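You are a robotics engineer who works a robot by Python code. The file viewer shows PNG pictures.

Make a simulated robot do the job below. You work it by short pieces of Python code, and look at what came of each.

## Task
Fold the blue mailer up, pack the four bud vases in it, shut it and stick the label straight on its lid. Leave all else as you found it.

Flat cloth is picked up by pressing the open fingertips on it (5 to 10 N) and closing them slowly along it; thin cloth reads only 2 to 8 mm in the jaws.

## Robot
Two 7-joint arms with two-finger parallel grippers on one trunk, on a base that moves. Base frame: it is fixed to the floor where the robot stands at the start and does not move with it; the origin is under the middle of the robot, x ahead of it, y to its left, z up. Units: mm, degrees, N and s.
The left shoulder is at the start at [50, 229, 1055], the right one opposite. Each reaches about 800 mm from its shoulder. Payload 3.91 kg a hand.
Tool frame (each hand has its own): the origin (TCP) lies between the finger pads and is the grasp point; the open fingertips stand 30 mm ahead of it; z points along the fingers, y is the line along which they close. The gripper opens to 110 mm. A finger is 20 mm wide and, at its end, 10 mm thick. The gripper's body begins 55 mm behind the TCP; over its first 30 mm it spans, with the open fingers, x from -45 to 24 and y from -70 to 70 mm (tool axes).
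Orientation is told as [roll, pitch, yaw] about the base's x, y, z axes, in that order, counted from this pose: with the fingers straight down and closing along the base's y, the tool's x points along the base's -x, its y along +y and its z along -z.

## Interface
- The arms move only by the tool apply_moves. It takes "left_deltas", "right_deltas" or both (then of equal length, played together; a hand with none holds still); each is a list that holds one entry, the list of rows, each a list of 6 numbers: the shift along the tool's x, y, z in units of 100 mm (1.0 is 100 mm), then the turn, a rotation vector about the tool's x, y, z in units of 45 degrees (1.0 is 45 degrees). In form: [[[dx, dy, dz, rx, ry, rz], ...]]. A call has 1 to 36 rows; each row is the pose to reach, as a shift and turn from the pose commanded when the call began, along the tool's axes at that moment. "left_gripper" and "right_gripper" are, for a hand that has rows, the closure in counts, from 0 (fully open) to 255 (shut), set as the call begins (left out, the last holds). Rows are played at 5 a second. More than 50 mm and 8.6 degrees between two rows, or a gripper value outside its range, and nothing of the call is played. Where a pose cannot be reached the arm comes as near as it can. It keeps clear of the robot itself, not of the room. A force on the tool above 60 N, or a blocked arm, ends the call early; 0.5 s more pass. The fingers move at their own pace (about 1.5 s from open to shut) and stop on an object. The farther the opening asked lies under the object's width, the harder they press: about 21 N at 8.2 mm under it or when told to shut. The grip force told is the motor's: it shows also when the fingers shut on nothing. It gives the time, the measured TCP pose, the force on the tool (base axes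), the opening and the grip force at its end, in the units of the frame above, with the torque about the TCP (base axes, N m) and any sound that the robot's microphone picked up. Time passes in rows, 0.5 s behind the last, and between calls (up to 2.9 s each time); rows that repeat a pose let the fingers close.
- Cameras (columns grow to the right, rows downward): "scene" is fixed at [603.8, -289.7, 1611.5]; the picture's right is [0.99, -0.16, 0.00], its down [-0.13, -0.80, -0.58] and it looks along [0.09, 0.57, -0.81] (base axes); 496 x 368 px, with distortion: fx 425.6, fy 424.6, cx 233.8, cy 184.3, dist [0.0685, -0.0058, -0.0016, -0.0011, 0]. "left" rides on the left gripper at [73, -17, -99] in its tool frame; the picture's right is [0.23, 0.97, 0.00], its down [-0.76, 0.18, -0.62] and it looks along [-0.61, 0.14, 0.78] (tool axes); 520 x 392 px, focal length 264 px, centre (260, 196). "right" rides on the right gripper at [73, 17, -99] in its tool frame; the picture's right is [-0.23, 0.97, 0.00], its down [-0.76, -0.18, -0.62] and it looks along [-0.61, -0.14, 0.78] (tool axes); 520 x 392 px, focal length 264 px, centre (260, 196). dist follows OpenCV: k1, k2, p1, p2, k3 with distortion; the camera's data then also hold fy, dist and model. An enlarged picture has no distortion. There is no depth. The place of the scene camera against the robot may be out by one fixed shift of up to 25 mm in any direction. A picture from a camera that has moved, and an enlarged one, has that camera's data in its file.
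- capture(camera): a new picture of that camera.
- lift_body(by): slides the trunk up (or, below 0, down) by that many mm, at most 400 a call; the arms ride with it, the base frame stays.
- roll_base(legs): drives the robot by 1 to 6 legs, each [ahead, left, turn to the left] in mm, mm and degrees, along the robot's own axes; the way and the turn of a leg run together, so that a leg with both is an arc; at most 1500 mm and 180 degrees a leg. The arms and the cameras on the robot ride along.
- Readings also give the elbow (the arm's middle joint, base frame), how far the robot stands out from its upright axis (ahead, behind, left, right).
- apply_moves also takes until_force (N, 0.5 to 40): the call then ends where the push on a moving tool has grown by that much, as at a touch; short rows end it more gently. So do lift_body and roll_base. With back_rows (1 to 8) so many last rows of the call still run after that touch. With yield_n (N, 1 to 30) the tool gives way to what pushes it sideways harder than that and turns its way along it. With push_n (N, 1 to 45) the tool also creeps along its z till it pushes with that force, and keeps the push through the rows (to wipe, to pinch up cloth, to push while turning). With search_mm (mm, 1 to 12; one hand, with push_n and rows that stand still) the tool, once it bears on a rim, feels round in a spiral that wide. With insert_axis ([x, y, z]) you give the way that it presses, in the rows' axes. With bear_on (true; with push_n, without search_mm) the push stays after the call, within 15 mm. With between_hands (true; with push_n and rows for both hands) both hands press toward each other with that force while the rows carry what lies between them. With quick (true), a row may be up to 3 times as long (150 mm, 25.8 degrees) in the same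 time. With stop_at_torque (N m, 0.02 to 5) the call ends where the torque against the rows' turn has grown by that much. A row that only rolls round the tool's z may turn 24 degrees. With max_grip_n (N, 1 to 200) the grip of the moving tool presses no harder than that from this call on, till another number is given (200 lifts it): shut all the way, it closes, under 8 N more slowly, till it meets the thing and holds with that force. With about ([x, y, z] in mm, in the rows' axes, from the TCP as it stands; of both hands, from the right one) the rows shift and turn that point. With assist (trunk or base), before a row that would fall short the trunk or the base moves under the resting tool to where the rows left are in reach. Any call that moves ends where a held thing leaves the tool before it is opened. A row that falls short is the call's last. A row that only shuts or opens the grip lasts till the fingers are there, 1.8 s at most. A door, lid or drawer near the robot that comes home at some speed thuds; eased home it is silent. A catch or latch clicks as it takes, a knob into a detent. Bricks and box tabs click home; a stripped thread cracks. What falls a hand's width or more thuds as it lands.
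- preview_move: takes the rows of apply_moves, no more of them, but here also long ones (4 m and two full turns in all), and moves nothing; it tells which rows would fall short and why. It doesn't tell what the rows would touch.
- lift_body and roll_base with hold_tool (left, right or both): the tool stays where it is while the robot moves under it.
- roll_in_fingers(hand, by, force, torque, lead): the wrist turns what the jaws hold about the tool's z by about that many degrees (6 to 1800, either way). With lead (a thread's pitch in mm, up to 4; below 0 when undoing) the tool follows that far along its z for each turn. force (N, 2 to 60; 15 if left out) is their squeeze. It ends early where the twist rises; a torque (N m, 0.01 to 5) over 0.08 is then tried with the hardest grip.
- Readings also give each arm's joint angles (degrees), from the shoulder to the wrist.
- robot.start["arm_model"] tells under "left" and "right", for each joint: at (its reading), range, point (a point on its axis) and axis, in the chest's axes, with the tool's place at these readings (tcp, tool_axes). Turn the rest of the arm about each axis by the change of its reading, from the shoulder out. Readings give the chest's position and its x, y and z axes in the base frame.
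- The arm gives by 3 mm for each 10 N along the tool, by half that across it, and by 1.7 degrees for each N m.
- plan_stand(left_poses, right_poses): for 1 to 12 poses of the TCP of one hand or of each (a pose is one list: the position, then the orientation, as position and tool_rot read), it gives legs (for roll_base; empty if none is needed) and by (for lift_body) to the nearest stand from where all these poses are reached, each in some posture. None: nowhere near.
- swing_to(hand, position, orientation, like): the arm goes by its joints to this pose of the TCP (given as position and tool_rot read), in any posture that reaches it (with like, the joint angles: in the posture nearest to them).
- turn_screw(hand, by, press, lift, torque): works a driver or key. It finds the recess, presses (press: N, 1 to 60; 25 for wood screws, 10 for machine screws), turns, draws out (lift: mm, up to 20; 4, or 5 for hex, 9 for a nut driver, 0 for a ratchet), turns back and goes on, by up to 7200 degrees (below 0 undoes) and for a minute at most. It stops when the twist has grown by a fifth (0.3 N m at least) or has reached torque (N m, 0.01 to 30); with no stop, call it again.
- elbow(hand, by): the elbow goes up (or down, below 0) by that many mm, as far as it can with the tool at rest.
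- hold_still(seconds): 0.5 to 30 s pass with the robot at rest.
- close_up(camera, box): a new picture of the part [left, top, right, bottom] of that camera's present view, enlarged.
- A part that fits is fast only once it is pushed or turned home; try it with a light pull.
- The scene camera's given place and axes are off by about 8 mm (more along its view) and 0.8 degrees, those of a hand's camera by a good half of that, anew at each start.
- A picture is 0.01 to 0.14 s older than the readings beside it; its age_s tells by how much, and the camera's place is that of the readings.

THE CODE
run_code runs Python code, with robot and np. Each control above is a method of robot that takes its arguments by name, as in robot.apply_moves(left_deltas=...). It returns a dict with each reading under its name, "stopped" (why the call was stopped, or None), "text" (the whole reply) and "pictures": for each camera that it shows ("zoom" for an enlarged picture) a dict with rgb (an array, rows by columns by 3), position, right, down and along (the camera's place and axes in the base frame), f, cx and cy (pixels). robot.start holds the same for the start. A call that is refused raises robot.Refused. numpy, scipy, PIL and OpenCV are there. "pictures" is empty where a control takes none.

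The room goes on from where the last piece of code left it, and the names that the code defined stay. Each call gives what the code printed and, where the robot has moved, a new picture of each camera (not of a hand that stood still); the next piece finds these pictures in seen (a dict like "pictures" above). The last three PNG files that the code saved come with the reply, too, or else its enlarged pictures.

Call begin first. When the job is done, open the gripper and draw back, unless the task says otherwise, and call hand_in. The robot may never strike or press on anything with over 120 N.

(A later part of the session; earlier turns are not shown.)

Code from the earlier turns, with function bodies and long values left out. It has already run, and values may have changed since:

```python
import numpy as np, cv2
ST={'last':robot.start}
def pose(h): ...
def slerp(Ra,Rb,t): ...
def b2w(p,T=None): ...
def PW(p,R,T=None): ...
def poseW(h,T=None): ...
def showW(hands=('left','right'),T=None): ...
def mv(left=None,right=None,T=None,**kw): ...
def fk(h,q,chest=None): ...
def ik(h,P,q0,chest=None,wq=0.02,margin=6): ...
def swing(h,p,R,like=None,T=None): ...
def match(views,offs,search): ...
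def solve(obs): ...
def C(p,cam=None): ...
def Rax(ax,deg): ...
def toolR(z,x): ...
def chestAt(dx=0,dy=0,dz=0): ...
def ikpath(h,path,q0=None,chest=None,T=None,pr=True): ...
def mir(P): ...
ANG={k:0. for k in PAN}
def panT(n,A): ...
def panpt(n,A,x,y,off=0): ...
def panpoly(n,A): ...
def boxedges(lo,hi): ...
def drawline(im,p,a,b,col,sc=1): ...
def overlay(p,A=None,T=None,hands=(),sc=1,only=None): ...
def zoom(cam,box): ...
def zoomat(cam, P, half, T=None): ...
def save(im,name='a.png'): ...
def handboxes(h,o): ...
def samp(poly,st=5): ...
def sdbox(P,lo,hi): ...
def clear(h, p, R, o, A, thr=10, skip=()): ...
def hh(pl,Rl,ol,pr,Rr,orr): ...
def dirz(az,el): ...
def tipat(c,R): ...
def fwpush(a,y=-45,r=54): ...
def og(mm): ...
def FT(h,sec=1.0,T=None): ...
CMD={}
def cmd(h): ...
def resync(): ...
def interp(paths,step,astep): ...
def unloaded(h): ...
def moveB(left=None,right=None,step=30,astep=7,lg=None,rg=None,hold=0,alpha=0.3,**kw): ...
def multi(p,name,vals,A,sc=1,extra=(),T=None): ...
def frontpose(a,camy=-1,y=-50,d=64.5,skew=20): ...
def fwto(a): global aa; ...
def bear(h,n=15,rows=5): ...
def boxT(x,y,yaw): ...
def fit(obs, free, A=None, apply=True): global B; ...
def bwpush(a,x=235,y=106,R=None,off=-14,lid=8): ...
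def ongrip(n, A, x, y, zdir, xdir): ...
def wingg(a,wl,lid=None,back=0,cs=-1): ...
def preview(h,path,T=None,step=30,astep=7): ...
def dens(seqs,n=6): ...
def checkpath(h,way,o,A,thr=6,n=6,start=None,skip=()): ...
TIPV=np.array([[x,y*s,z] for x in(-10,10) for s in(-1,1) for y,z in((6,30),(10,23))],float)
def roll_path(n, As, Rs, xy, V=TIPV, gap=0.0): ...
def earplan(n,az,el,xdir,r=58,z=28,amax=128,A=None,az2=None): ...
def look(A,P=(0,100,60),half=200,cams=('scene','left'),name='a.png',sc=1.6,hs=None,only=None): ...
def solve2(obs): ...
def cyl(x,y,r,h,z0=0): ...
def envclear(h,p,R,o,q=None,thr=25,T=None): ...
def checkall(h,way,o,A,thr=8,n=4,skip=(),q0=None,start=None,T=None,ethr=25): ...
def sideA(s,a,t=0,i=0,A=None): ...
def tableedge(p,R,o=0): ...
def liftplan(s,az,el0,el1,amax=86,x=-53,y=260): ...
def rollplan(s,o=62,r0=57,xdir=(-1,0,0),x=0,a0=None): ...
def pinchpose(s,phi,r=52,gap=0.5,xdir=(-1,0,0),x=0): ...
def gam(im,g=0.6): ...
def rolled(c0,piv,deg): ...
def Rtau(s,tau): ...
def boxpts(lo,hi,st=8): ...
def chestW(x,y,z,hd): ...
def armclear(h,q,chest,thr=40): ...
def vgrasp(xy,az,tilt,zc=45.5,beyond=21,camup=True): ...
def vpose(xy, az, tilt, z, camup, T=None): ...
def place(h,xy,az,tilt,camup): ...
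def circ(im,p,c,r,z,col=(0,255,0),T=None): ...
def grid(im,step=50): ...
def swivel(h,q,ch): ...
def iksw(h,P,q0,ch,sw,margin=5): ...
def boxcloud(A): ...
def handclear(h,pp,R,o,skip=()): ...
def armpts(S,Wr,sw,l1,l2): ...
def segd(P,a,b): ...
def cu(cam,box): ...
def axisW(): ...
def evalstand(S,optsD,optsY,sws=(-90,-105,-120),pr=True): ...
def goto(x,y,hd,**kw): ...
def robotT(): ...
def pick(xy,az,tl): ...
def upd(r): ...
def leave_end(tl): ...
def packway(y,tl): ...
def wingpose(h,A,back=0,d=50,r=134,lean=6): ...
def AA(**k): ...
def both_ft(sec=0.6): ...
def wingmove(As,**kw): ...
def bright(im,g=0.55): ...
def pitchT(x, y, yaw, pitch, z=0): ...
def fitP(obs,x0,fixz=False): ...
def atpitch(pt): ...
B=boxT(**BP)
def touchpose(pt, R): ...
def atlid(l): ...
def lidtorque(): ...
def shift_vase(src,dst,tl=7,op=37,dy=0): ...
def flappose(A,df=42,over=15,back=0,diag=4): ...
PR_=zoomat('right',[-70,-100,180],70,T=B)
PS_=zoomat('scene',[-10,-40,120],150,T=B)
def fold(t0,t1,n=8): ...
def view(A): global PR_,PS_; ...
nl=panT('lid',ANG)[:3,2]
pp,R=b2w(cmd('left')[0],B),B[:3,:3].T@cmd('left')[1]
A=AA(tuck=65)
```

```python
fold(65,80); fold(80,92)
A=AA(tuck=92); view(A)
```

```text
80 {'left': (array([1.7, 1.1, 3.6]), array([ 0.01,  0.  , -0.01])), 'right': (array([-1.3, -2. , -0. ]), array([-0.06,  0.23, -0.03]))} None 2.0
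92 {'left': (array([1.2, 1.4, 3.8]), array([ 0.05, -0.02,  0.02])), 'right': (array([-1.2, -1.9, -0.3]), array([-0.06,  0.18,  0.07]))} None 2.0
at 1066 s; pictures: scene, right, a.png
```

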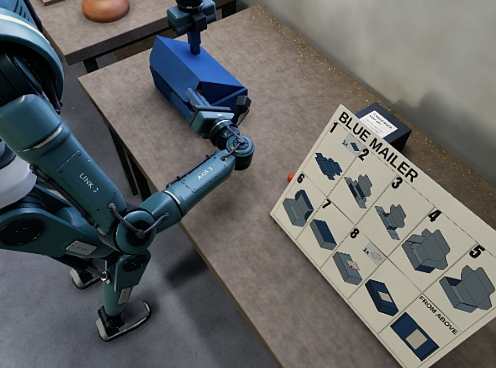

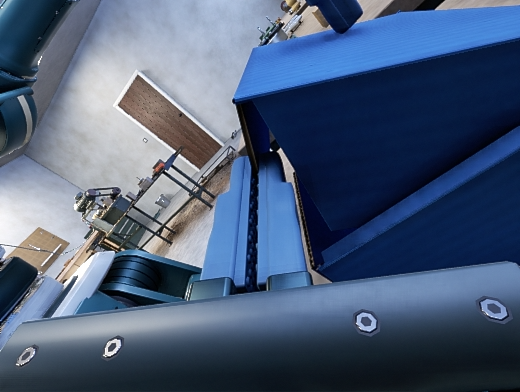

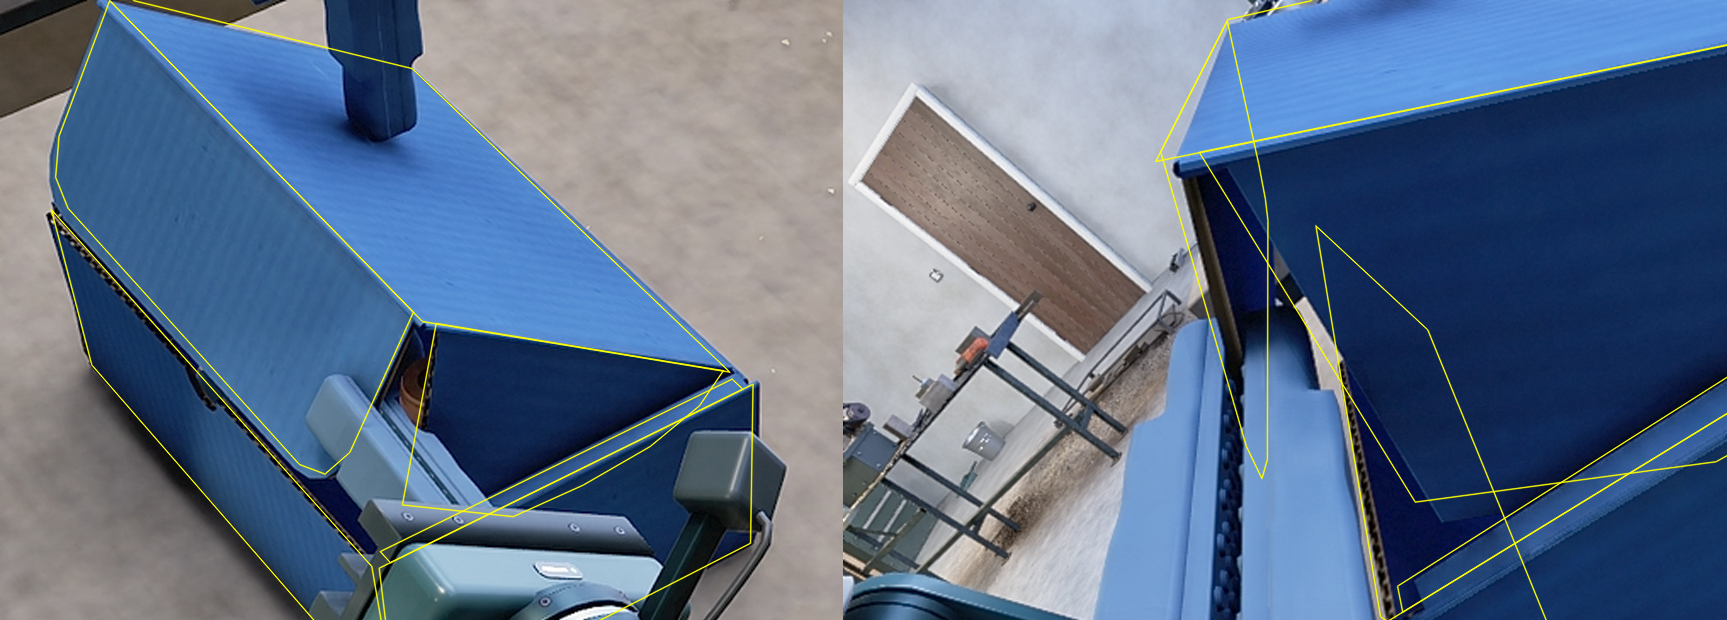

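```python
fold(92,95,2)
fold(95,78); fold(78,68,5)
pp,R=b2w(cmd('right')[0],B),B[:3,:3].T@cmd('right')[1]
mv(right=[(pp,R)],T=B,rg=og(16),hold=6); print(both_ft())
mv(right=[(pp-35*R[:,2],R)],T=B,step=8,hold=2); print(both_ft())
A=AA(tuck=66,lid=56); view(A)
```

```text
95 {'left': (array([0.8, 1.6, 4.3]), array([ 0.03, -0.  , -0.02])), 'right': (array([-1.2, -2. , -0.1]), array([-0.05,  0.16,  0.09]))} None 1.9
78 {'left': (array([1.9, 1.3, 4. ]), array([0.03, 0.01, 0.  ])), 'right': (array([-0.9, -1.1, -0.1]), array([ 0.02,  0.1 , -0.03]))} None 1.9
68 {'left': (array([2.1, 1.5, 4.2]), array([ 0.01, -0.03,  0.01])), 'right': (array([-0.4, -1.7, -0. ]), array([-0.03,  0.06,  0.  ]))} None 1.9
{'left': (array([0.7, 0.7, 2.6]), array([ 0.03,  0.03, -0.01])), 'right': (array([ 0.1, -0.1, -0.2]), array([ 0.01, -0.03, -0.01]))}
{'left': (array([-0.1,  0.7,  1.7]), array([-0.02,  0.02,  0.  ])), 'right': (array([ 0.3, -0. , -0.3]), array([ 0.  ,  0.01, -0.01]))}
at 1077 s; pictures: scene, right, a.png
```

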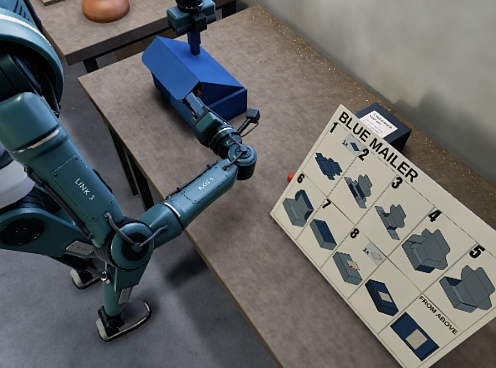

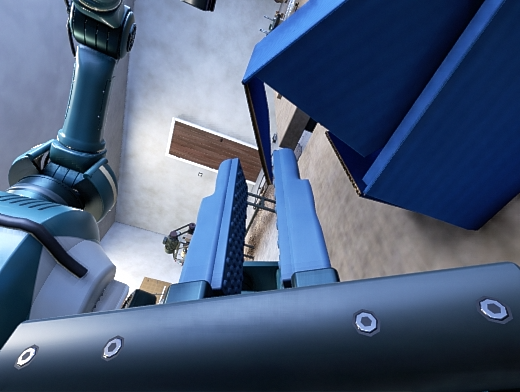

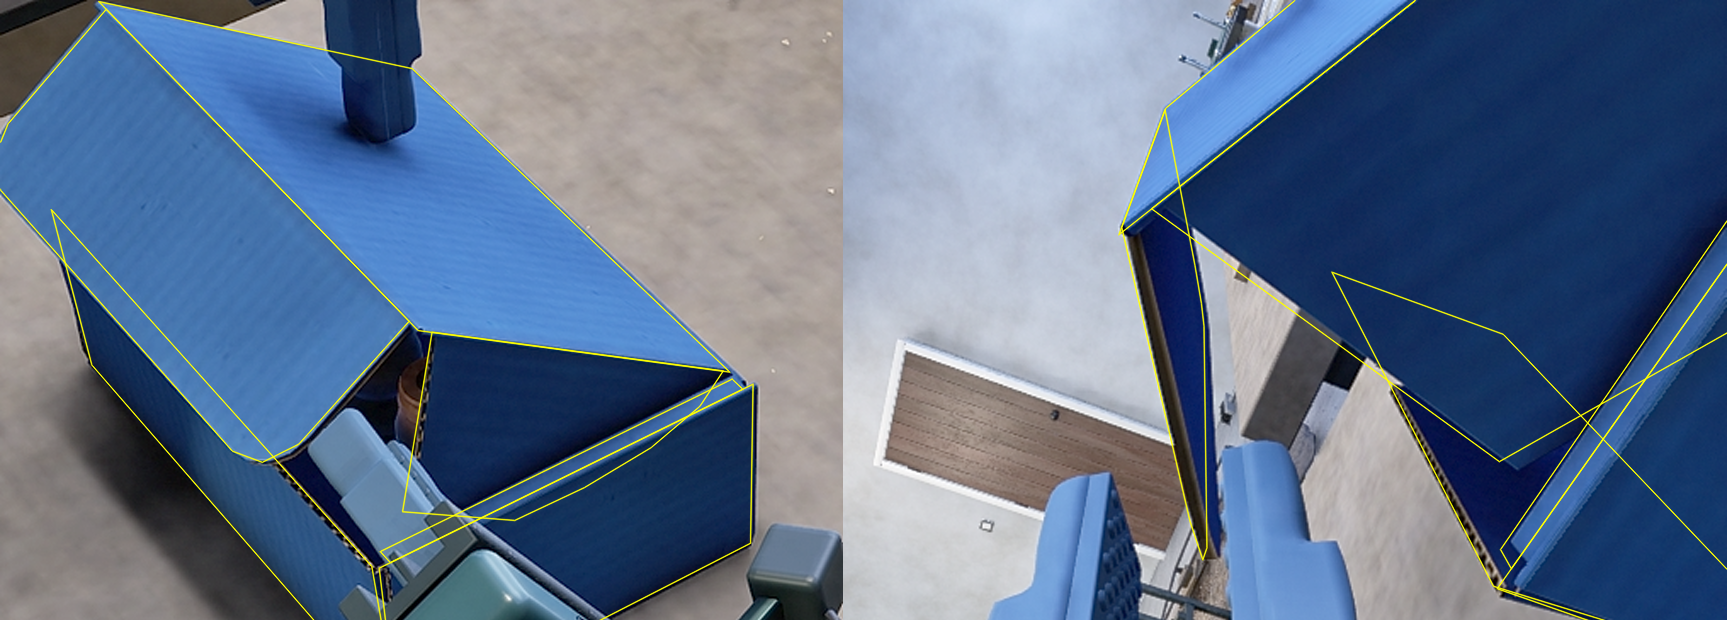

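```python
ANG.update(lid=56,tuck=66); A=AA()
Rf_=toolR(dirz(0,40),[0,0,1])
As=[AA(tuck=t) for t in np.linspace(66,105,14)]+[AA(tuck=105-4*max(0,(l-62)/7),lid=l) for l in np.linspace(57,69,13)]
RP,cs_=roll_path('tuck',As,[Rf_]*len(As),(304.2+54,8))
print((cs_[:,0]-304.2).round(0), cs_[0])
q=ST['last']['right_joint angles']; pp,R=poseW('right',B)
nf=panT('tuck',A)[:3,2]
pre=(RP[0][0]-14*nf,Rf_)
way=[(pp+[-20,-15,15],R),(np.array([-150,-120,175.]),slerp(R,Rf_,0.45)),(np.array([-150,-40,185.]),slerp(R,Rf_,0.85)),pre]
cur=(pp,R)
for w_ in way:
    for t in (0.5,1):
        p_,R_=cur[0]+(w_[0]-cur[0])*t,slerp(cur[1],w_[1],t); q,e=ik('right',PW(p_,R_,B),q,chestAt())
        print('  ',p_.round(0),q.round(0).astype(int),round(e,1),clear('right',p_,R_,0,A,20))
    cur=w_
for i in (0,6,13,19,23,26):
    q,e=ik('right',PW(*RP[i],B),q,chestAt()); a=As[i]
    print(round(a['lid']),round(a['tuck']),RP[i][0].round(0),q.round(0).astype(int),round(e,1),'tip',panpt('tuck',a,376,0,-1.2).round(1),clear('right',*RP[i],0,a,12,skip=('tuck',)))
preview('right',way,T=B)
```

```text
[54. 54. 54. 54. 54. 54. 34. 34. 34. 34. 34. 34. 34. 34. 34. 34. 34. 34.
 34. 34. 34. 34. 34. 34. 34. 34. 34.] [358.2   8. ]
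   [ -96. -159.  146.] [  3  36 -16  91 -50  73 -40] 0.0 {}
   [-106. -166.  154.] [  1  38 -14  94 -49  73 -39] 0.0 {}
   [-128. -143.  164.] [-11  45 -12 117 -69  48 -24] 0.0 {}
   [-150. -120.  175.] [ -20   33   -6  137 -118   52    8] 0.0 {}
   [-150.  -80.  180.] [ -13   18  -21  138 -157   63   22] 31.1 {}
   [-150.  -40.  185.] [ 102    7 -134  138 -158   85  148] 14.6 {}
   [-134.  -19.  179.] [ 101    2 -130  134 -149   88  145] 0.0 {}
   [-119.    2.  172.] [ 100   -3 -127  125 -141   91  141] 0.0 {'tip+:tuck': 14.0, 'tip-:tuck': 14.0}
56 66 [-111.    2.  161.] [  98   -3 -129  123 -143   89  141] 0.0 tip [-109.8    0.   124.1] {}
56 84 [-101.    2.  148.] [  97   -3 -130  120 -144   87  141] 0.0 tip [-95.2   0.  107.1] {}
56 105 [-90.   2. 141.] [  97   -3 -131  118 -145   85  140] 0.0 tip [-72.6   0.   94. ] {}
62 105 [-94.   2. 127.] [  95   -4 -133  117 -147   86  141] 0.0 tip [-73.3   0.   78.4] {}
66 103 [-98.   2. 117.] [  93   -4 -134  116 -148   86  142] 0.0 tip [-75.7   0.   68.5] {'tip+:fw': 10.1, 'tip-:fw': 10.1}
69 101 [-100.    2.  110.] [  92   -5 -134  116 -148   86  143] 0.0 tip [-77.    0.   60.9] {'tip+:fw': 4.2, 'tip-:fw': 4.2}
15 right hand would fall short: row 10, 11, 12, 13, 14, 15 (row 10: joint 4 at its end (1 is at the shoulder); short by 5.0 mm and 2.0 degrees; another posture of the arm reaches the last pose; with assist the robot looks for a place from which the rows are in reach)
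at 1077 s; pictures: scene
```

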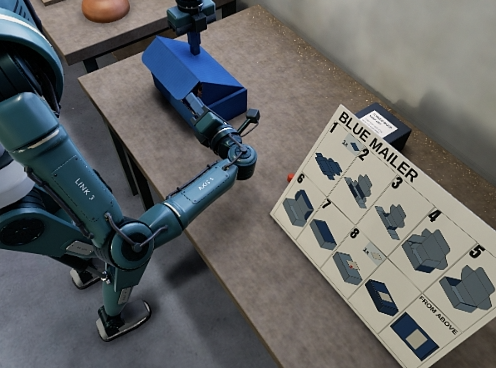

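```python
ch=chestAt(dx=-65)
print(ik('left',pose('left'),ST['last']['left_joint angles'],ch))
for az in (0,15,28):
    Rf_=toolR(dirz(az,38),[0,0,1]); RP,cs_=roll_path('tuck',As,[Rf_]*len(As),(304.2+54,8)); print('az',az,(cs_[[0,-1]]-[304.2,0]).round(0))
    q=[20,30,-40,110,-110,60,30]
    for i in (0,13,26):
        for sw in (100,125):
            q,e=iksw('right',PW(*RP[i],B),q,ch,sw); print('   ',i,sw,q.round(0).astype(int),round(e,1),clear('right',*RP[i],0,As[i],12,skip=('tuck',)) if sw==100 else '')
```

```text
(array([  84.78562283,    5.34722203, -100.30534161,   53.00160346,
         92.21822717,  -78.7164324 ,  -42.14946985]), np.float64(0.009491586620921285))
az 0 [[54.  8.]
 [34.  8.]]
    0 100 [  78   13 -110  114 -159   93  112] 2.2 {}
    0 125 [  77   13 -108  114 -159   93  110] 5.8 
    13 100 [  79   12 -113  108 -159   87  113] 3.0 {}
    13 125 [  77   12 -111  108 -159   88  111] 6.7 
    26 100 [  80    8 -121  106 -159   85  120] 4.1 {'tip+:fw': 3.5, 'tip-:fw': 3.5}
    26 125 [  78    9 -118  106 -159   86  118] 7.9 
az 15 [[54.  8.]
 [34. 11.]]
    0 100 [  87   15 -118  117 -159   77  109] 7.9 {}
    0 125 [  82   17 -112  117 -159   79  103] 12.8 
    13 100 [  87   14 -121  111 -159   72  110] 10.0 {}
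    13 125 [  82   16 -115  111 -159   73  104] 15.0 
    26 100 [  90    7 -130  109 -159   70  121] 13.7 {'tip+:fw': 2.4, 'tip-:fw': 4.3}
    26 125 [  86   10 -124  109 -159   72  114] 18.5 
az 28 [[54.  8.]
 [35. 14.]]
    0 100 [  81   26 -109  119 -159   64   88] 19.6 {}
    0 125 [  68   29  -96  119 -159   67   75] 22.9 
    13 100 [  77   26 -107  113 -159   59   83] 22.4 {}
    13 125 [  64   29  -92  113 -159   62   69] 25.1 
    26 100 [  79   23 -113  110 -159   58   89] 33.4 {'tip+:fw': 1.4, 'tip-:fw': 4.2}
    26 125 [  65   28  -97  110 -159   59   71] 36.1
at 1077 s; pictures: none, as the robot has not moved
```

```python
pp,R=poseW('right',B)
mv(right=[(pp+[-15,-50,25],R)],T=B,step=15,hold=1,rg=255)
r=upd(robot.roll_base(legs=[[-60,0,0]],hold_tool='left')); resync(); print(axisW()); showW(T=B); print(both_ft())
Rf_=toolR(dirz(0,38),[0,0,1]); RP,cs_=roll_path('tuck',As,[Rf_]*len(As),(304.2+54,8))
q=[45,40,-85,120,10,-90,-70]
for i in (0,13,26):
    q,e=iksw('right',PW(*RP[i],B),q,chestAt(),115); print('   ',i,q.round(0).astype(int),round(e,1))
stg=(np.array([-140,-200,215.]),toolR(dirz(15,38),[0,0,1]))
qs_,e=iksw('right',PW(*stg,B),q,chestAt(),110); print(qs_.round(0),e)
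q0=np.array(ST['last']['right_joint angles'])
for t in np.linspace(0,1,9):
    q=q0+(qs_-q0)*t; Pb,Rb,_=fk('right',q); p_,R_=b2w(Pb,B),B[:3,:3].T@Rb
    print(p_.round(0),clear('right',p_,R_,0,ANG,70),envclear('right',p_,R_,0,q,60))
```

```text
(array([-394.6,  -12.2,  435.4]), -0.1)
t 1080.2 stopped None
  left [ 19.9  33.7 153.2] [ -0.3   0.3 -90.2] F [-0.7  0.1  1. ] open 0.0 g 14.7 J [84, 6, -100, 56, 91, -79, -41] elb [-186.  245.  401.]
  right [-159.9 -200.5  163. ] [-92.4  33.2 175.1] F [-0.1  0.3 -0.2] open 0.1 g 16.5 J [2, 41, -12, 91, -46, 77, -39] elb [-467. -430.  199.]
{'left': (array([ 0.2, -0.2,  0.9]), array([-0.01, -0.04, -0.01])), 'right': (array([ 0.1, -0.3,  0. ]), array([ 0.02, -0.02, -0.01]))}
    0 [ 54  16 -89 115   3 -98 -91] 0.0
    13 [ 53  17 -88 109   2 -93 -92] 0.0
    26 [ 51  16 -92 107  -2 -90 -89] 0.0
[  19.   61.  -40.  139.   21.  -63. -128.] 17.58834327758187
[-161. -202.  163.] {} {}
[-119. -186.  210.] {} {}
[ -86. -179.  250.] {} {}
[ -62. -177.  278.] {} {}
[ -47. -178.  290.] {} {}
[ -44. -180.  285.] {} {}
[ -54. -183.  265.] {} {}
[ -81. -189.  237.] {} {}
[-125. -201.  208.] {} {}
at 1081 s; pictures: scene, right
```

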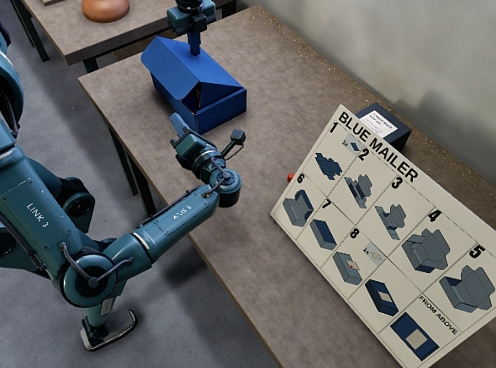

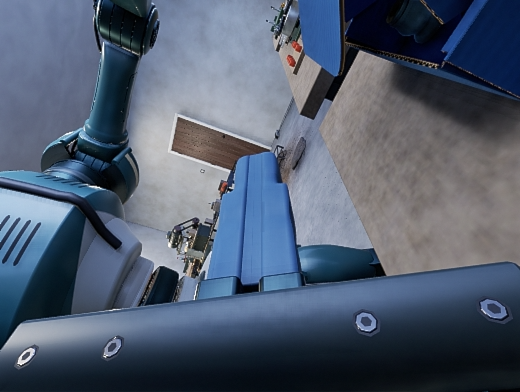

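```python
stg=(np.array([-105,-200,180.]),toolR(dirz(8,38),[0,0,1]))
qs_,e=iksw('right',PW(*stg,B),[50,50,-80,130,10,-70,-100],chestAt(),105); print(qs_.round(0),e)
bad=e>1
for t in np.linspace(0,1,9):
    q=q0+(qs_-q0)*t; Pb,Rb,_=fk('right',q); p_,R_=b2w(Pb,B),B[:3,:3].T@Rb
    c1,c2=clear('right',p_,R_,0,ANG,45),envclear('right',p_,R_,0,q,45); print(p_.round(0),c1,c2); bad|=bool(c1) or bool(c2)
nf=panT('tuck',A)[:3,2]; pre=(RP[0][0]-12*nf,Rf_)
way=[(np.array([-132,-130,182.]),slerp(stg[1],Rf_,0.5)),(np.array([-128,-30,180.]),Rf_),pre]
w=checkall('right',way,0,A,thr=18,q0=qs_,start=stg)
if not bad:
    swing('right',*stg,like=qs_,T=B); CMD.pop('right',None); showW(('right',),T=B)
    mv(right=way,T=B,step=20,hold=2); showW(T=B)
    PS_=zoomat('scene',[-10,-40,100],150,T=B); PR_=zoomat('right',[-70,0,130],120,T=B)
    save(np.hstack([overlay(dict(p,rgb=bright(p['rgb'],0.8)),A,sc=1.7,only=['wr','lid','tuck','tr','fw','sr'])[:620] for p in (PS_,PR_)]),'a.png')
```

```text
[  34.   60.  -61.  134.   10.  -67. -112.] 1.2339004584423473e-13
[-161. -202.  163.] {} {}
[-118. -176.  203.] {} {}
[ -84. -159.  236.] {} {}
[ -58. -148.  258.] {} {}
[ -42. -145.  264.] {} {}
[ -37. -147.  256.] {} {}
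[ -44. -156.  235.] {} {}
[ -67. -174.  207.] {} {}
[-105. -200.  180.] {} {}
right worst {'tip+:tuck': 12.0, 'tip-:tuck': 12.0} ik err 0.0 qmin [  34.   14.  -74.  117.   -9. -101. -111.] qmax [  39.   56.  -62.  136.    8.  -72. -108.]
t 1084.4 stopped None
  right [-104.7 -199.7  180. ] [   0.3   52.1 -171.9] F [-0.1 -0.   0.3] open 0.1 g 16.7 J [34, 60, -60, 134, 10, -67, -113] elb [-388. -485.  294.]
t 1087.8 stopped None
  left [ 19.7  33.7 153.4] [ -0.2   0.3 -90.1] F [ 1.3 -0.2  1.1] open 0.0 g 14.9 J [85, 7, -100, 56, 91, -79, -40] elb [-186.  244.  400.]
  right [-118.5    1.5  170.2] [ -0.2  51.8 179.8] F [ 0.9 -0.1 -0.8] open 0.1 g 16.5 J [39, 14, -74, 117, -9, -100, -108] elb [-296. -284.  197.]
at 1088 s; pictures: scene, right, a.png
```

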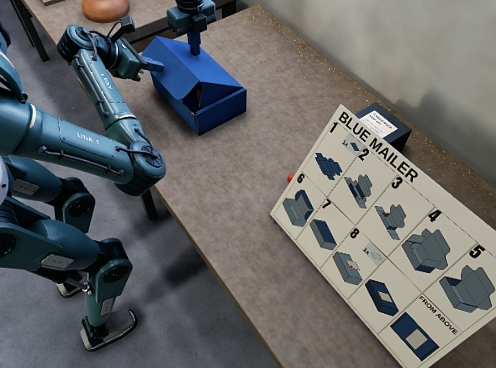

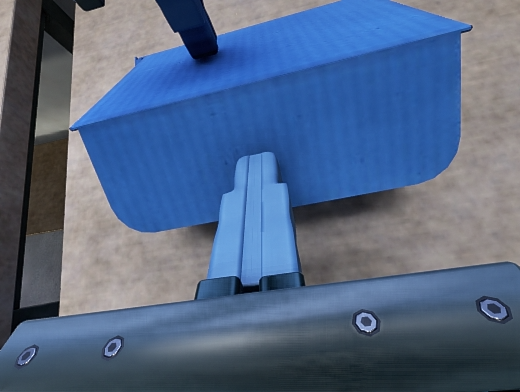

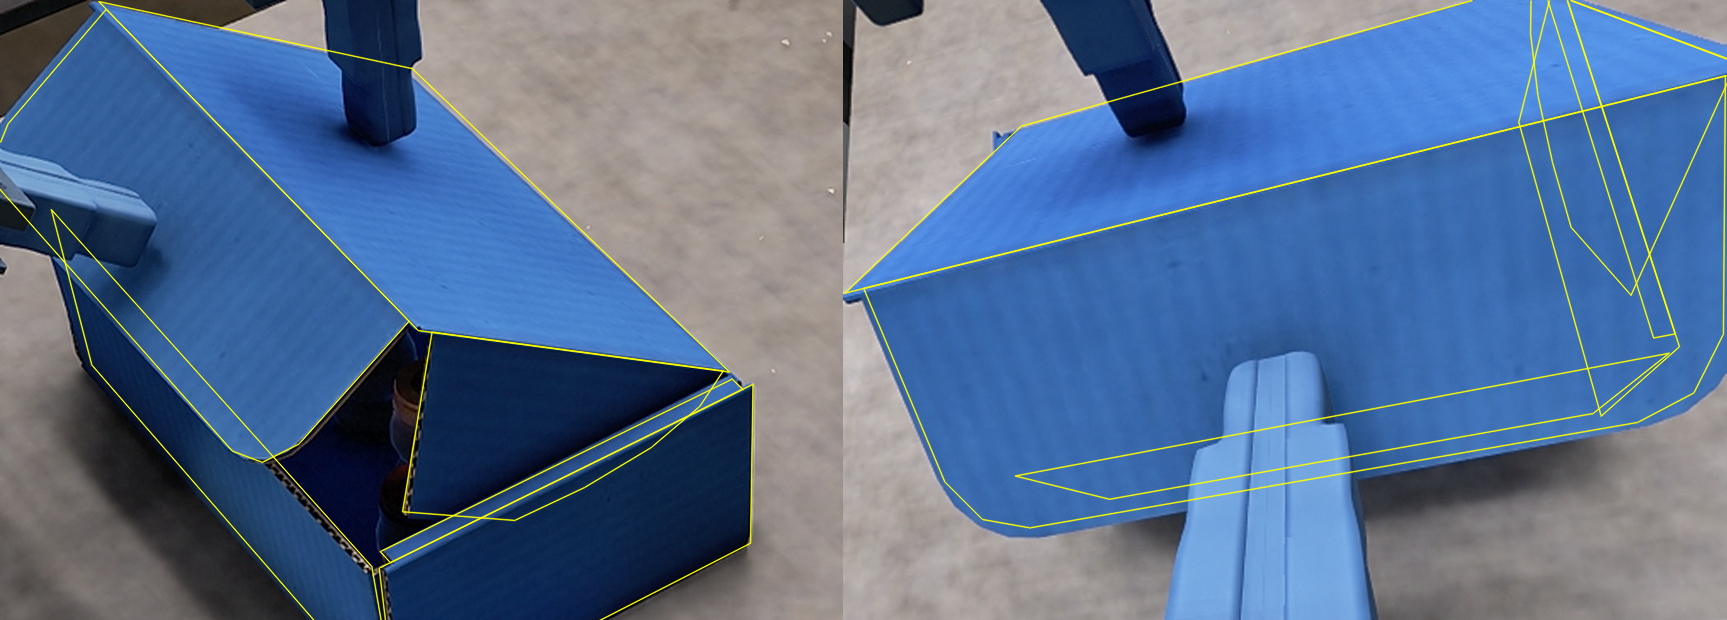

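```python
mv(right=[RP[0]],T=B,step=3,hold=1); print(both_ft())
for i0,i1 in ((1,5),(5,9),(9,14)):
    r=mv(right=RP[i0:i1],T=B,step=1.6,hold=1); print(round(As[i1-1]['tuck']),both_ft())
    if np.linalg.norm(r['right_force'])>11: break
A=As[i1-1]
def view2(A):
    global PS_,PR_
    PS_=zoomat('scene',[-10,-40,100],150,T=B); PR_=zoomat('right',[-70,-10,105],125,T=B)
    save(np.hstack([overlay(dict(p,rgb=bright(p['rgb'],0.8)),A,sc=1.7,only=['lid','tuck','fw','sr'])[:620] for p in (PS_,PR_)]),'a.png')
view2(A)
```

```text
{'left': (array([0.3, 0. , 0.9]), array([-0.02, -0.  ,  0.  ])), 'right': (array([-0.2,  0.3,  0.9]), array([ 0.02, -0.04, -0.02]))}
78 {'left': (array([ 0.1, -0.4,  0.6]), array([ 0.  , -0.02, -0.01])), 'right': (array([-1.7, -0.7,  0.8]), array([-0.01,  0.02, -0.01]))}
90 {'left': (array([0.6, 0.3, 1.1]), array([-0.04, -0.07, -0.02])), 'right': (array([-1.9,  0.1,  1.2]), array([0.04, 0.04, 0.  ]))}
105 {'left': (array([2.5, 0.1, 1.8]), array([-0.04, -0.04, -0.01])), 'right': (array([-3.9, -0. ,  0.6]), array([0.04, 0.04, 0.02]))}
at 1098 s; pictures: scene, right, a.png
```

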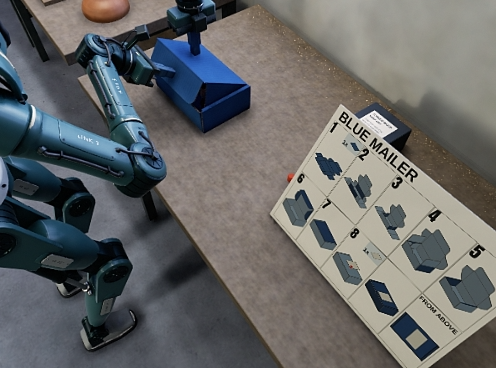

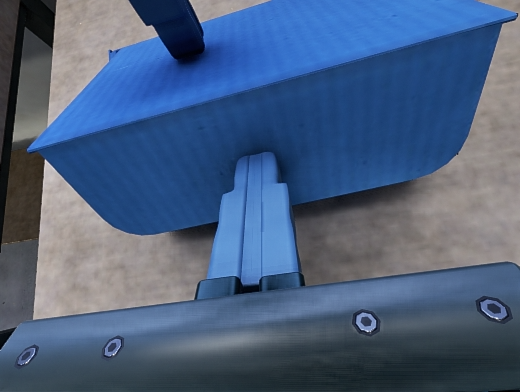

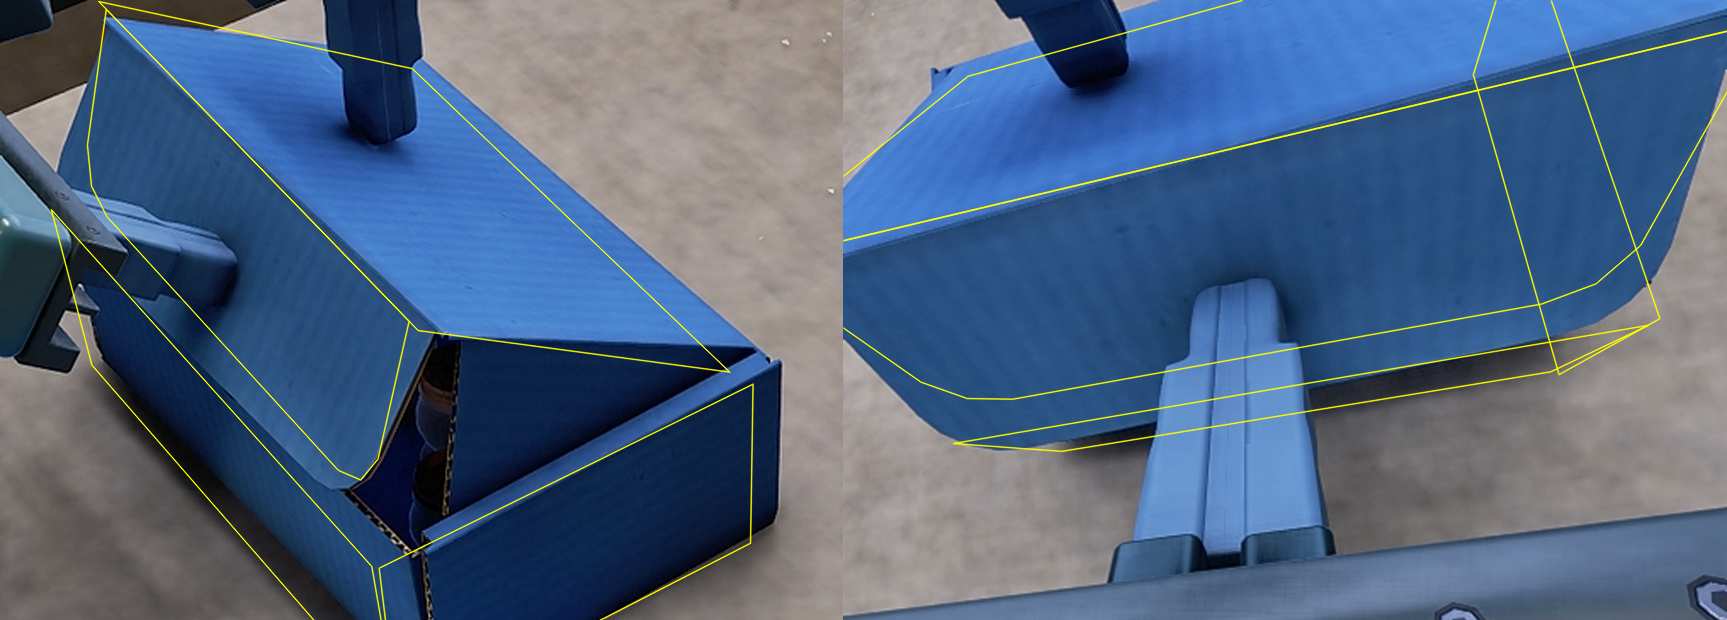

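```python
s_=1.7; o_=843
ANG.update(tuck=85,lid=60)
obs=[(PS_,(779/s_,361/s_),'sr',(78.5,-196.7)),(PS_,(776/s_,521/s_),'sr',(78.5,-117.8)),(PS_,(423/s_,545/s_),'sr',(-78.5,-196.7)),(PS_,(755/s_,348/s_),'lid',(154.7,-107)),
     (PS_,(440/s_,340/s_),'lid',(304.2,-107)),(PS_,(106/s_,18/s_),'lid',(304.2,107)),(PS_,(341/s_,488/s_),'tuck',(376,-82)),
     (PR_,((1019-o_)/s_,450/s_),'tuck',(376,82)),(PR_,((1597-o_)/s_,323/s_),'tuck',(376,-82)),(PR_,((932-o_)/s_,70/s_),'sl',(78.5,196.7))]
fit(obs,['x','y','yaw','lid','tuck','bw']); A=AA()
def contact(h,n,A):
    pp,R=poseW(h,B); Tp=panT(n,A); V=np.array([b2w(pp+R@v,Tp) for v in TIPV]); i=np.argsort(-V[:,2])[:2]; return V[i].round(1)
print(contact('right','tuck',A),contact('left','lid',A)); print('tip',panpt('tuck',A,376,0,-1.2).round(1),'wall',panpt('fw',A,-154.7,0,1.2).round(1))
view2(A)
```

```text
{'x': 157.8, 'y': -14.6, 'yaw': 3.2, 'lid': 56.0, 'tuck': 87.5, 'bw': 92.3} res mm [1.5 1.2 4.6 1.8 4.6 1.8 5.9 2.3 5.2 3.1]
[[336.8  12.7   3.8]
 [337.2   0.7   3.2]] [[234.2  25.9  -0.4]
 [233.2  45.9  -1.1]]
tip [-95.1   0.   98.8] wall [-78.5   0.   79.2]
at 1098 s; pictures: a.png
```

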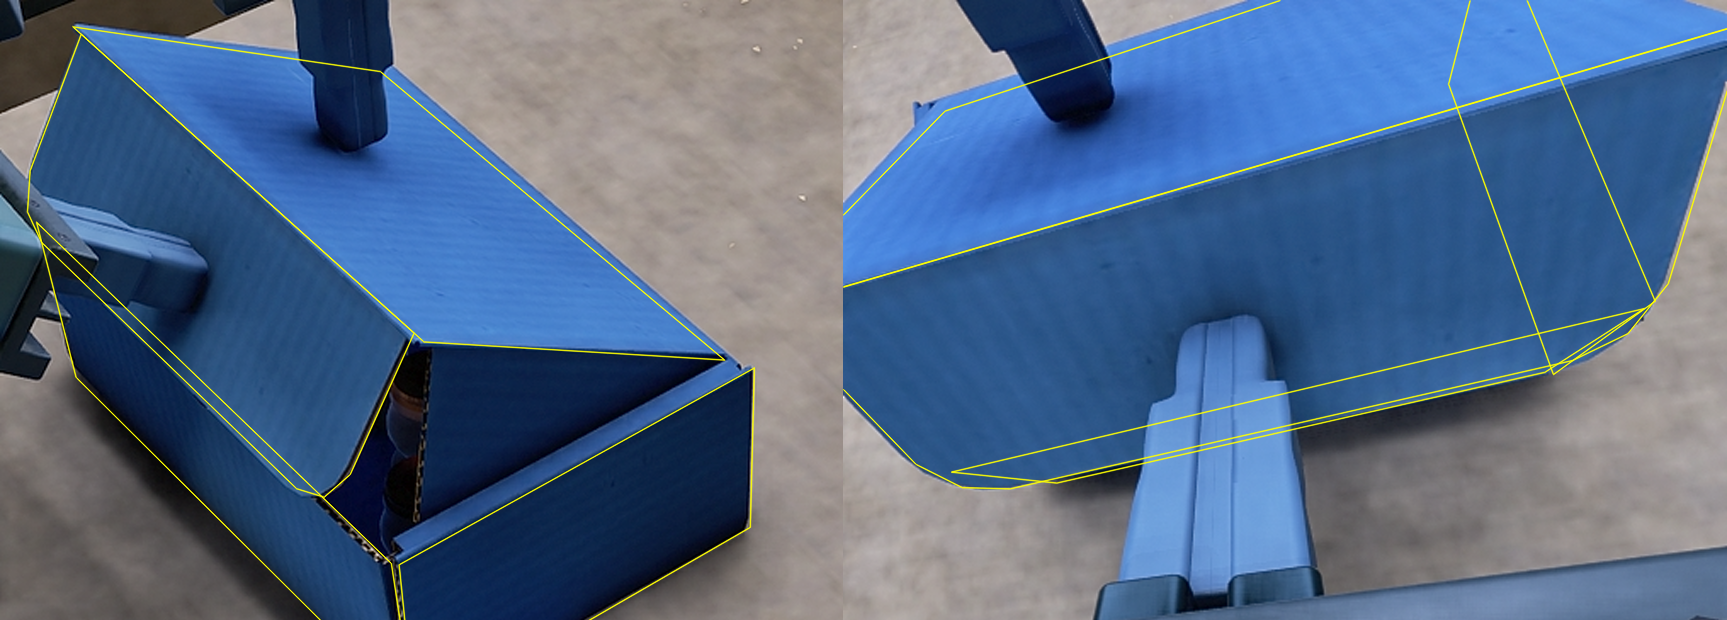

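```python
B_old=B.copy()
Bp=boxT(x=148.5,y=-13.3,yaw=-0.1)
mv(right=RP[4:13][::-1],T=Bp,step=2.5,hold=1); print(both_ft())
mv(right=[(RP[4][0]+[-14,0,10],Rf_),(RP[0][0]+[-32,0,30],Rf_)],T=Bp,step=5,hold=1); print(both_ft())
pp,R=poseW('left',B)
mv(left=[(pp+[4,0,8],R),(pp+[14,0,25],R)],T=B,step=3,hold=1); mv(left=[(pp+[20,10,70],R)],T=B,step=15,hold=2); print(both_ft())
A=AA(lid=48,tuck=66,bw=90)
PS_=zoomat('scene',[-10,-20,100],175,T=B); PR_=robot.capture(camera='right')['pictures']['right']; PR_['cam']='right'; PR_=C(PR_)
save(np.hstack([overlay(dict(p,rgb=bright(p['rgb'],0.8)),A,sc=1.8,only=['lid','tuck','fw','sr'])[:660] for p in (PS_,PR_)]),'a.png')
```

```text
{'left': (array([ 0.9, -0.4,  0.6]), array([-0.02, -0.04,  0.01])), 'right': (array([-0.3,  0.4, -0.1]), array([ 0.02,  0.01, -0.01]))}
{'left': (array([ 0.7, -0.1,  0.6]), array([-0.04, -0.03,  0.03])), 'right': (array([-0. ,  0.1, -0.2]), array([-0.  , -0.01,  0.01]))}
{'left': (array([-0.2, -0.1,  0. ]), array([ 0.02, -0.03, -0.02])), 'right': (array([ 0.2, -0.2,  0. ]), array([ 0.01,  0.04, -0.02]))}
at 1108 s; pictures: scene, right, left, a.png
```

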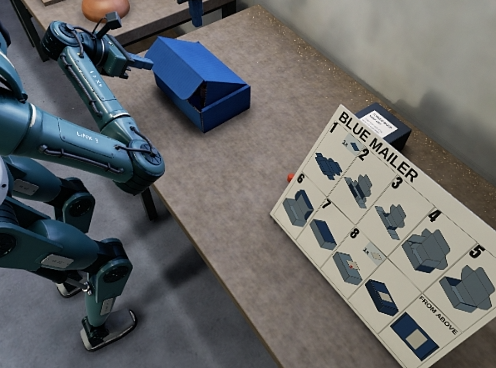

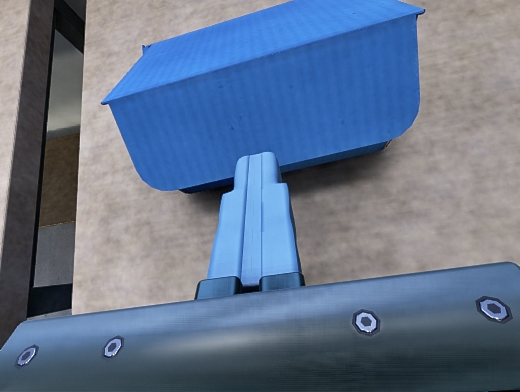

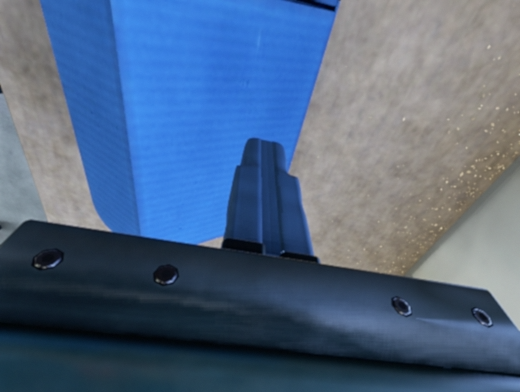

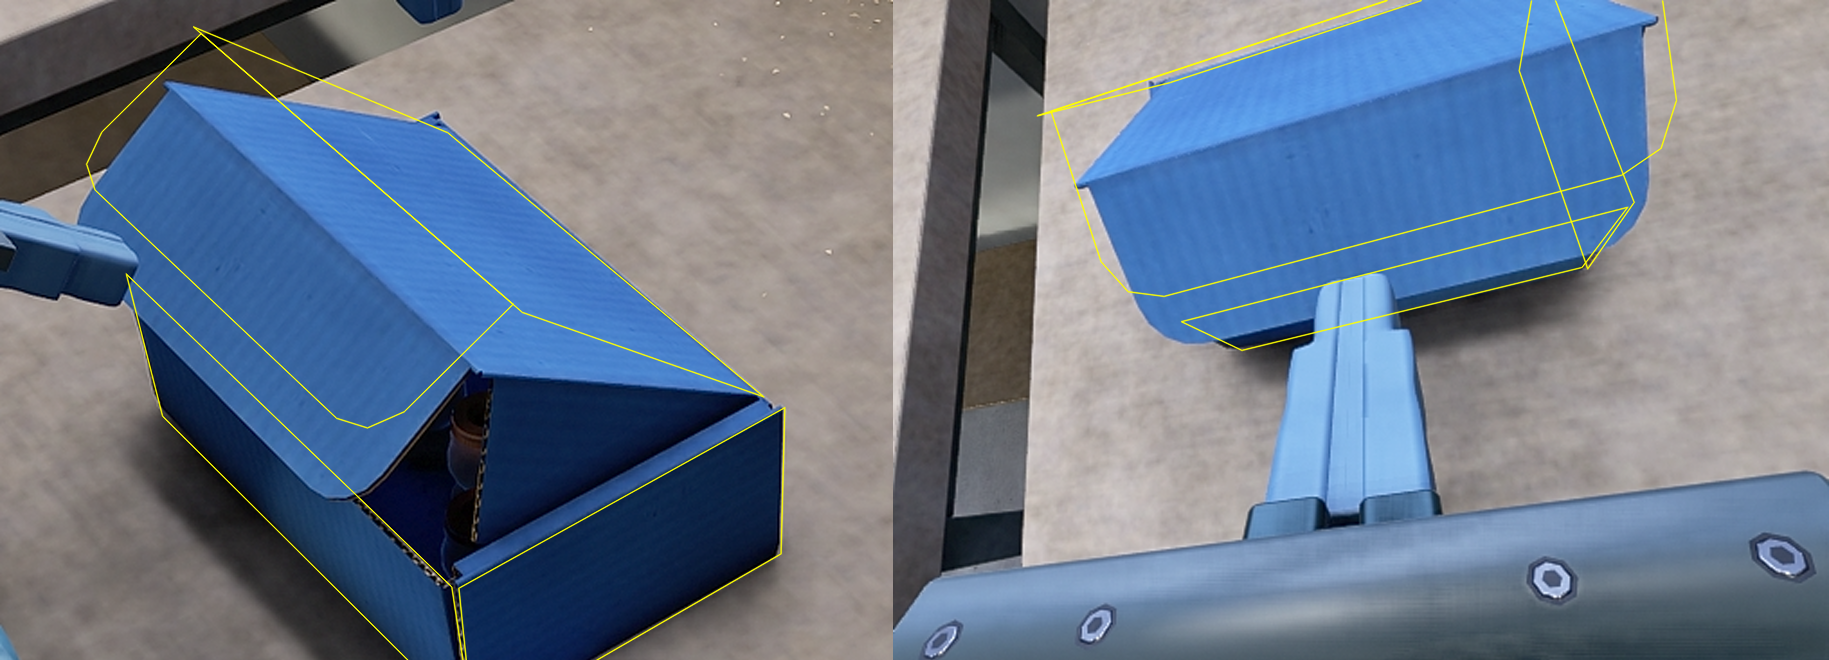

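```python
s_=1.8; o_=893
ANG.update(tuck=68,lid=58)
obs=[(PS_,(783/s_,409/s_),'sr',(78.5,-196.7)),(PS_,(780/s_,553/s_),'sr',(78.5,-117.8)),(PS_,(456/s_,583/s_),'sr',(-78.5,-196.7)),(PS_,(761/s_,396/s_),'lid',(154.7,-107)),
     (PS_,(480/s_,374/s_),'lid',(304.2,-107)),(PS_,(166/s_,83/s_),'lid',(304.2,107)),(PS_,(437/s_,115/s_),'sl',(78.5,196.7)),(PS_,(337/s_,499/s_),'tuck',(376,-82)),
     (PR_,((1079-o_)/s_,186/s_),'lid',(304.2,107)),(PR_,((1657-o_)/s_,20/s_),'lid',(304.2,-107)),(PR_,((1151-o_)/s_,83/s_),'sl',(78.5,196.7)),
     (PR_,((1228-o_)/s_,347/s_),'fw',(-76.7,114.8)),(PR_,((1582-o_)/s_,267/s_),'fw',(-76.7,-114.8))]
fit(obs,['x','y','yaw','lid','tuck','bw']); A=AA()
save(np.hstack([overlay(dict(p,rgb=bright(p['rgb'],0.8)),A,sc=1.8,only=['lid','tuck','fw','sr'])[:660] for p in (PS_,PR_)]),'a.png')
for cam in (1,-1):
    Rb_=toolR([0,0,-1],[cam,0,0]); bs=(np.array([78.5+10,0,45+30.]),Rb_)
    print(cam,clear('left',*bs,110,A,25))
    for ax_,ay_ in ((-335,-100),(-345,-130)):
        ch=chestW(ax_,ay_,435,0); q,e=ik('left',PW(*bs,B),[84,6,-100,56,91,-79,50 if cam<0 else -130],ch); print('  ',ax_,ay_,q.round(0),round(e,1))
        q,e=iksw('right',PW(*RP[0],B),[39,14,-74,117,-9,-100,-108],ch,125); print('      right',q.round(0),round(e,1))
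```

```text
{'x': 158.6, 'y': -12.8, 'yaw': 2.5, 'lid': 57.0, 'tuck': 75.4, 'bw': 91.0} res mm [1.  0.6 1.1 1.1 0.9 0.8 1.2 1.6 1.1 2.3 1.3 6.9 3.3]
1 {'tip+:bw': 1.4, 'tip-:bw': 1.4, 'fin+:bw': 0.8, 'fin-:bw': 0.8, 'tip+:lid': 13.3, 'tip-:lid': 13.3, 'fin+:lid': 1.0, 'fin-:lid': 1.0}
   -335 -100 [  77.    9. -101.   47.   89.  -71. -138.] 0.0
      right [  48.    1.  -90.  108.   -4. -105.  -93.] 0.0
   -345 -130 [  77.   11. -101.   45.   90.  -71. -142.] 0.0
      right [  49.   -4.  -89.  101.   -3. -103.  -93.] 0.0
-1 {'tip+:bw': 1.4, 'tip-:bw': 1.4, 'fin+:bw': 0.8, 'fin-:bw': 0.8, 'tip+:lid': 13.3, 'tip-:lid': 13.3, 'fin+:lid': 1.0, 'fin-:lid': 1.0, 'cam:lid': 22.8}
   -335 -100 [  77.    9. -101.   47.   89.  -71.   42.] 0.0
      right [  48.    1.  -90.  108.   -4. -105.  -93.] 0.0
   -345 -130 [  77.   11. -101.   45.   90.  -71.   38.] 0.0
      right [  49.   -4.  -89.  101.   -3. -103.  -93.] 0.0
at 1108 s; pictures: a.png
```

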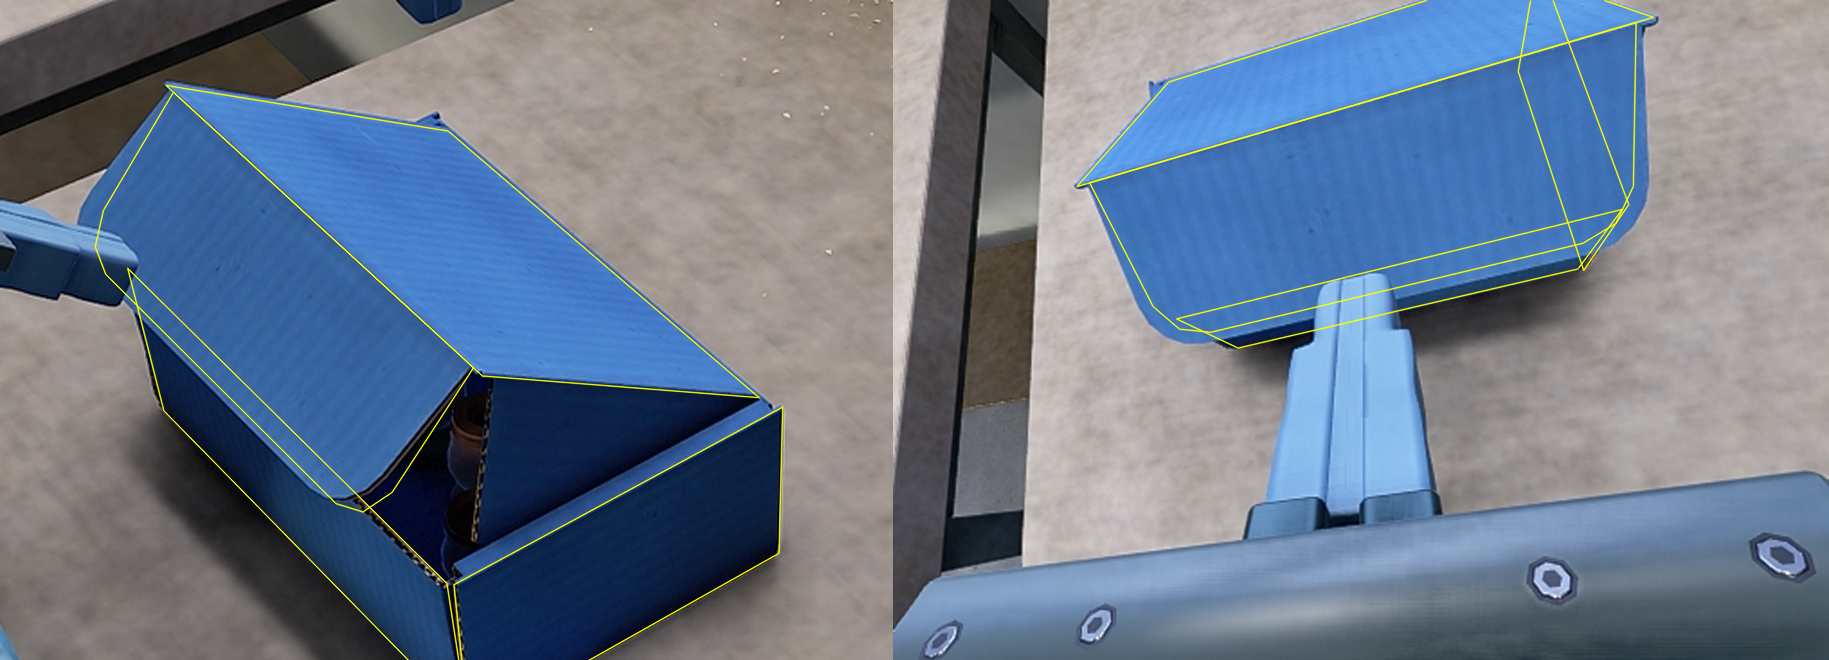

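```python
ANG.update(tuck=66); A=AA()
r=upd(robot.roll_base(legs=[[45,-98,0]],hold_tool='both')); resync(); print(axisW()); showW(T=B)
Rb_=toolR([0,0,-1],[-1,0,0])
def backstop(gap,z=45): return (np.array([77.4+10+gap,0,z+30.]),Rb_)
pp,R=poseW('left',B)
way=[((75,25,225),slerp(R,Rb_,0.5)),((97,0,200),Rb_),backstop(9,100),backstop(7,48)]
w=checkall('left',way,110,A,thr=20)
mv(left=way,T=B,step=20,astep=7,hold=2,lg=0,max_grip_n=200); showW(T=B)
PS_=zoomat('scene',[20,-20,100],165,T=B); PL_=zoomat('left',[78,0,80],110,T=B)
save(np.hstack([overlay(dict(p,rgb=bright(p['rgb'],0.8)),A,sc=1.7,only=['lid','tuck','bw','sr'])[:620] for p in (PS_,PL_)]),'a.png')
```

```text
(array([-348.6, -110.8,  435.7]), -0.1)
t 1111.4 stopped None
  left [ 32.5  43.  224. ] [ -0.2   0.3 -92.7] F [0.1 0.4 0.5] open 0.0 g 14.1 J [92, 28, -97, 79, 93, -84, -40] elb [-164.  268.  441.]
  right [-154.5    9.   191.2] [  0.3  52.1 177.7] F [ 0.4 -0.   0.6] open 0.1 g 16.4 J [38, -6, -82, 109, -16, -113, -105] elb [-284. -260.  195.]
left worst {'tip+:bw': 7.4, 'tip-:bw': 7.4, 'tip+:lid': 8.4, 'tip-:lid': 8.4, 'fin+:bw': 6.8, 'fin-:bw': 6.8, 'fin+:lid': 6.9, 'fin-:lid': 6.9} ik err 0.0 qmin [  77.    6. -101.   38.   91.  -85.  -30.] qmax [ 92.  26. -97.  75.  95. -72.  41.]
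t 1116.2 stopped None
  left [93.8 -0.4 75. ] [-0.1  0.2 -0. ] F [-0.4 -0.4  0.1] open 109.9 g 0.1 J [76, 6, -100, 37, 91, -72, 35] elb [-151.  150.  357.]
  right [-154.4    8.8  191.3] [  0.3  52.1 177.7] F [-0.3  0.1  0.1] open 0.1 g 16.1 J [38, -6, -82, 110, -16, -113, -105] elb [-278. -260.  195.]
at 1116 s; pictures: scene, left, a.png
```

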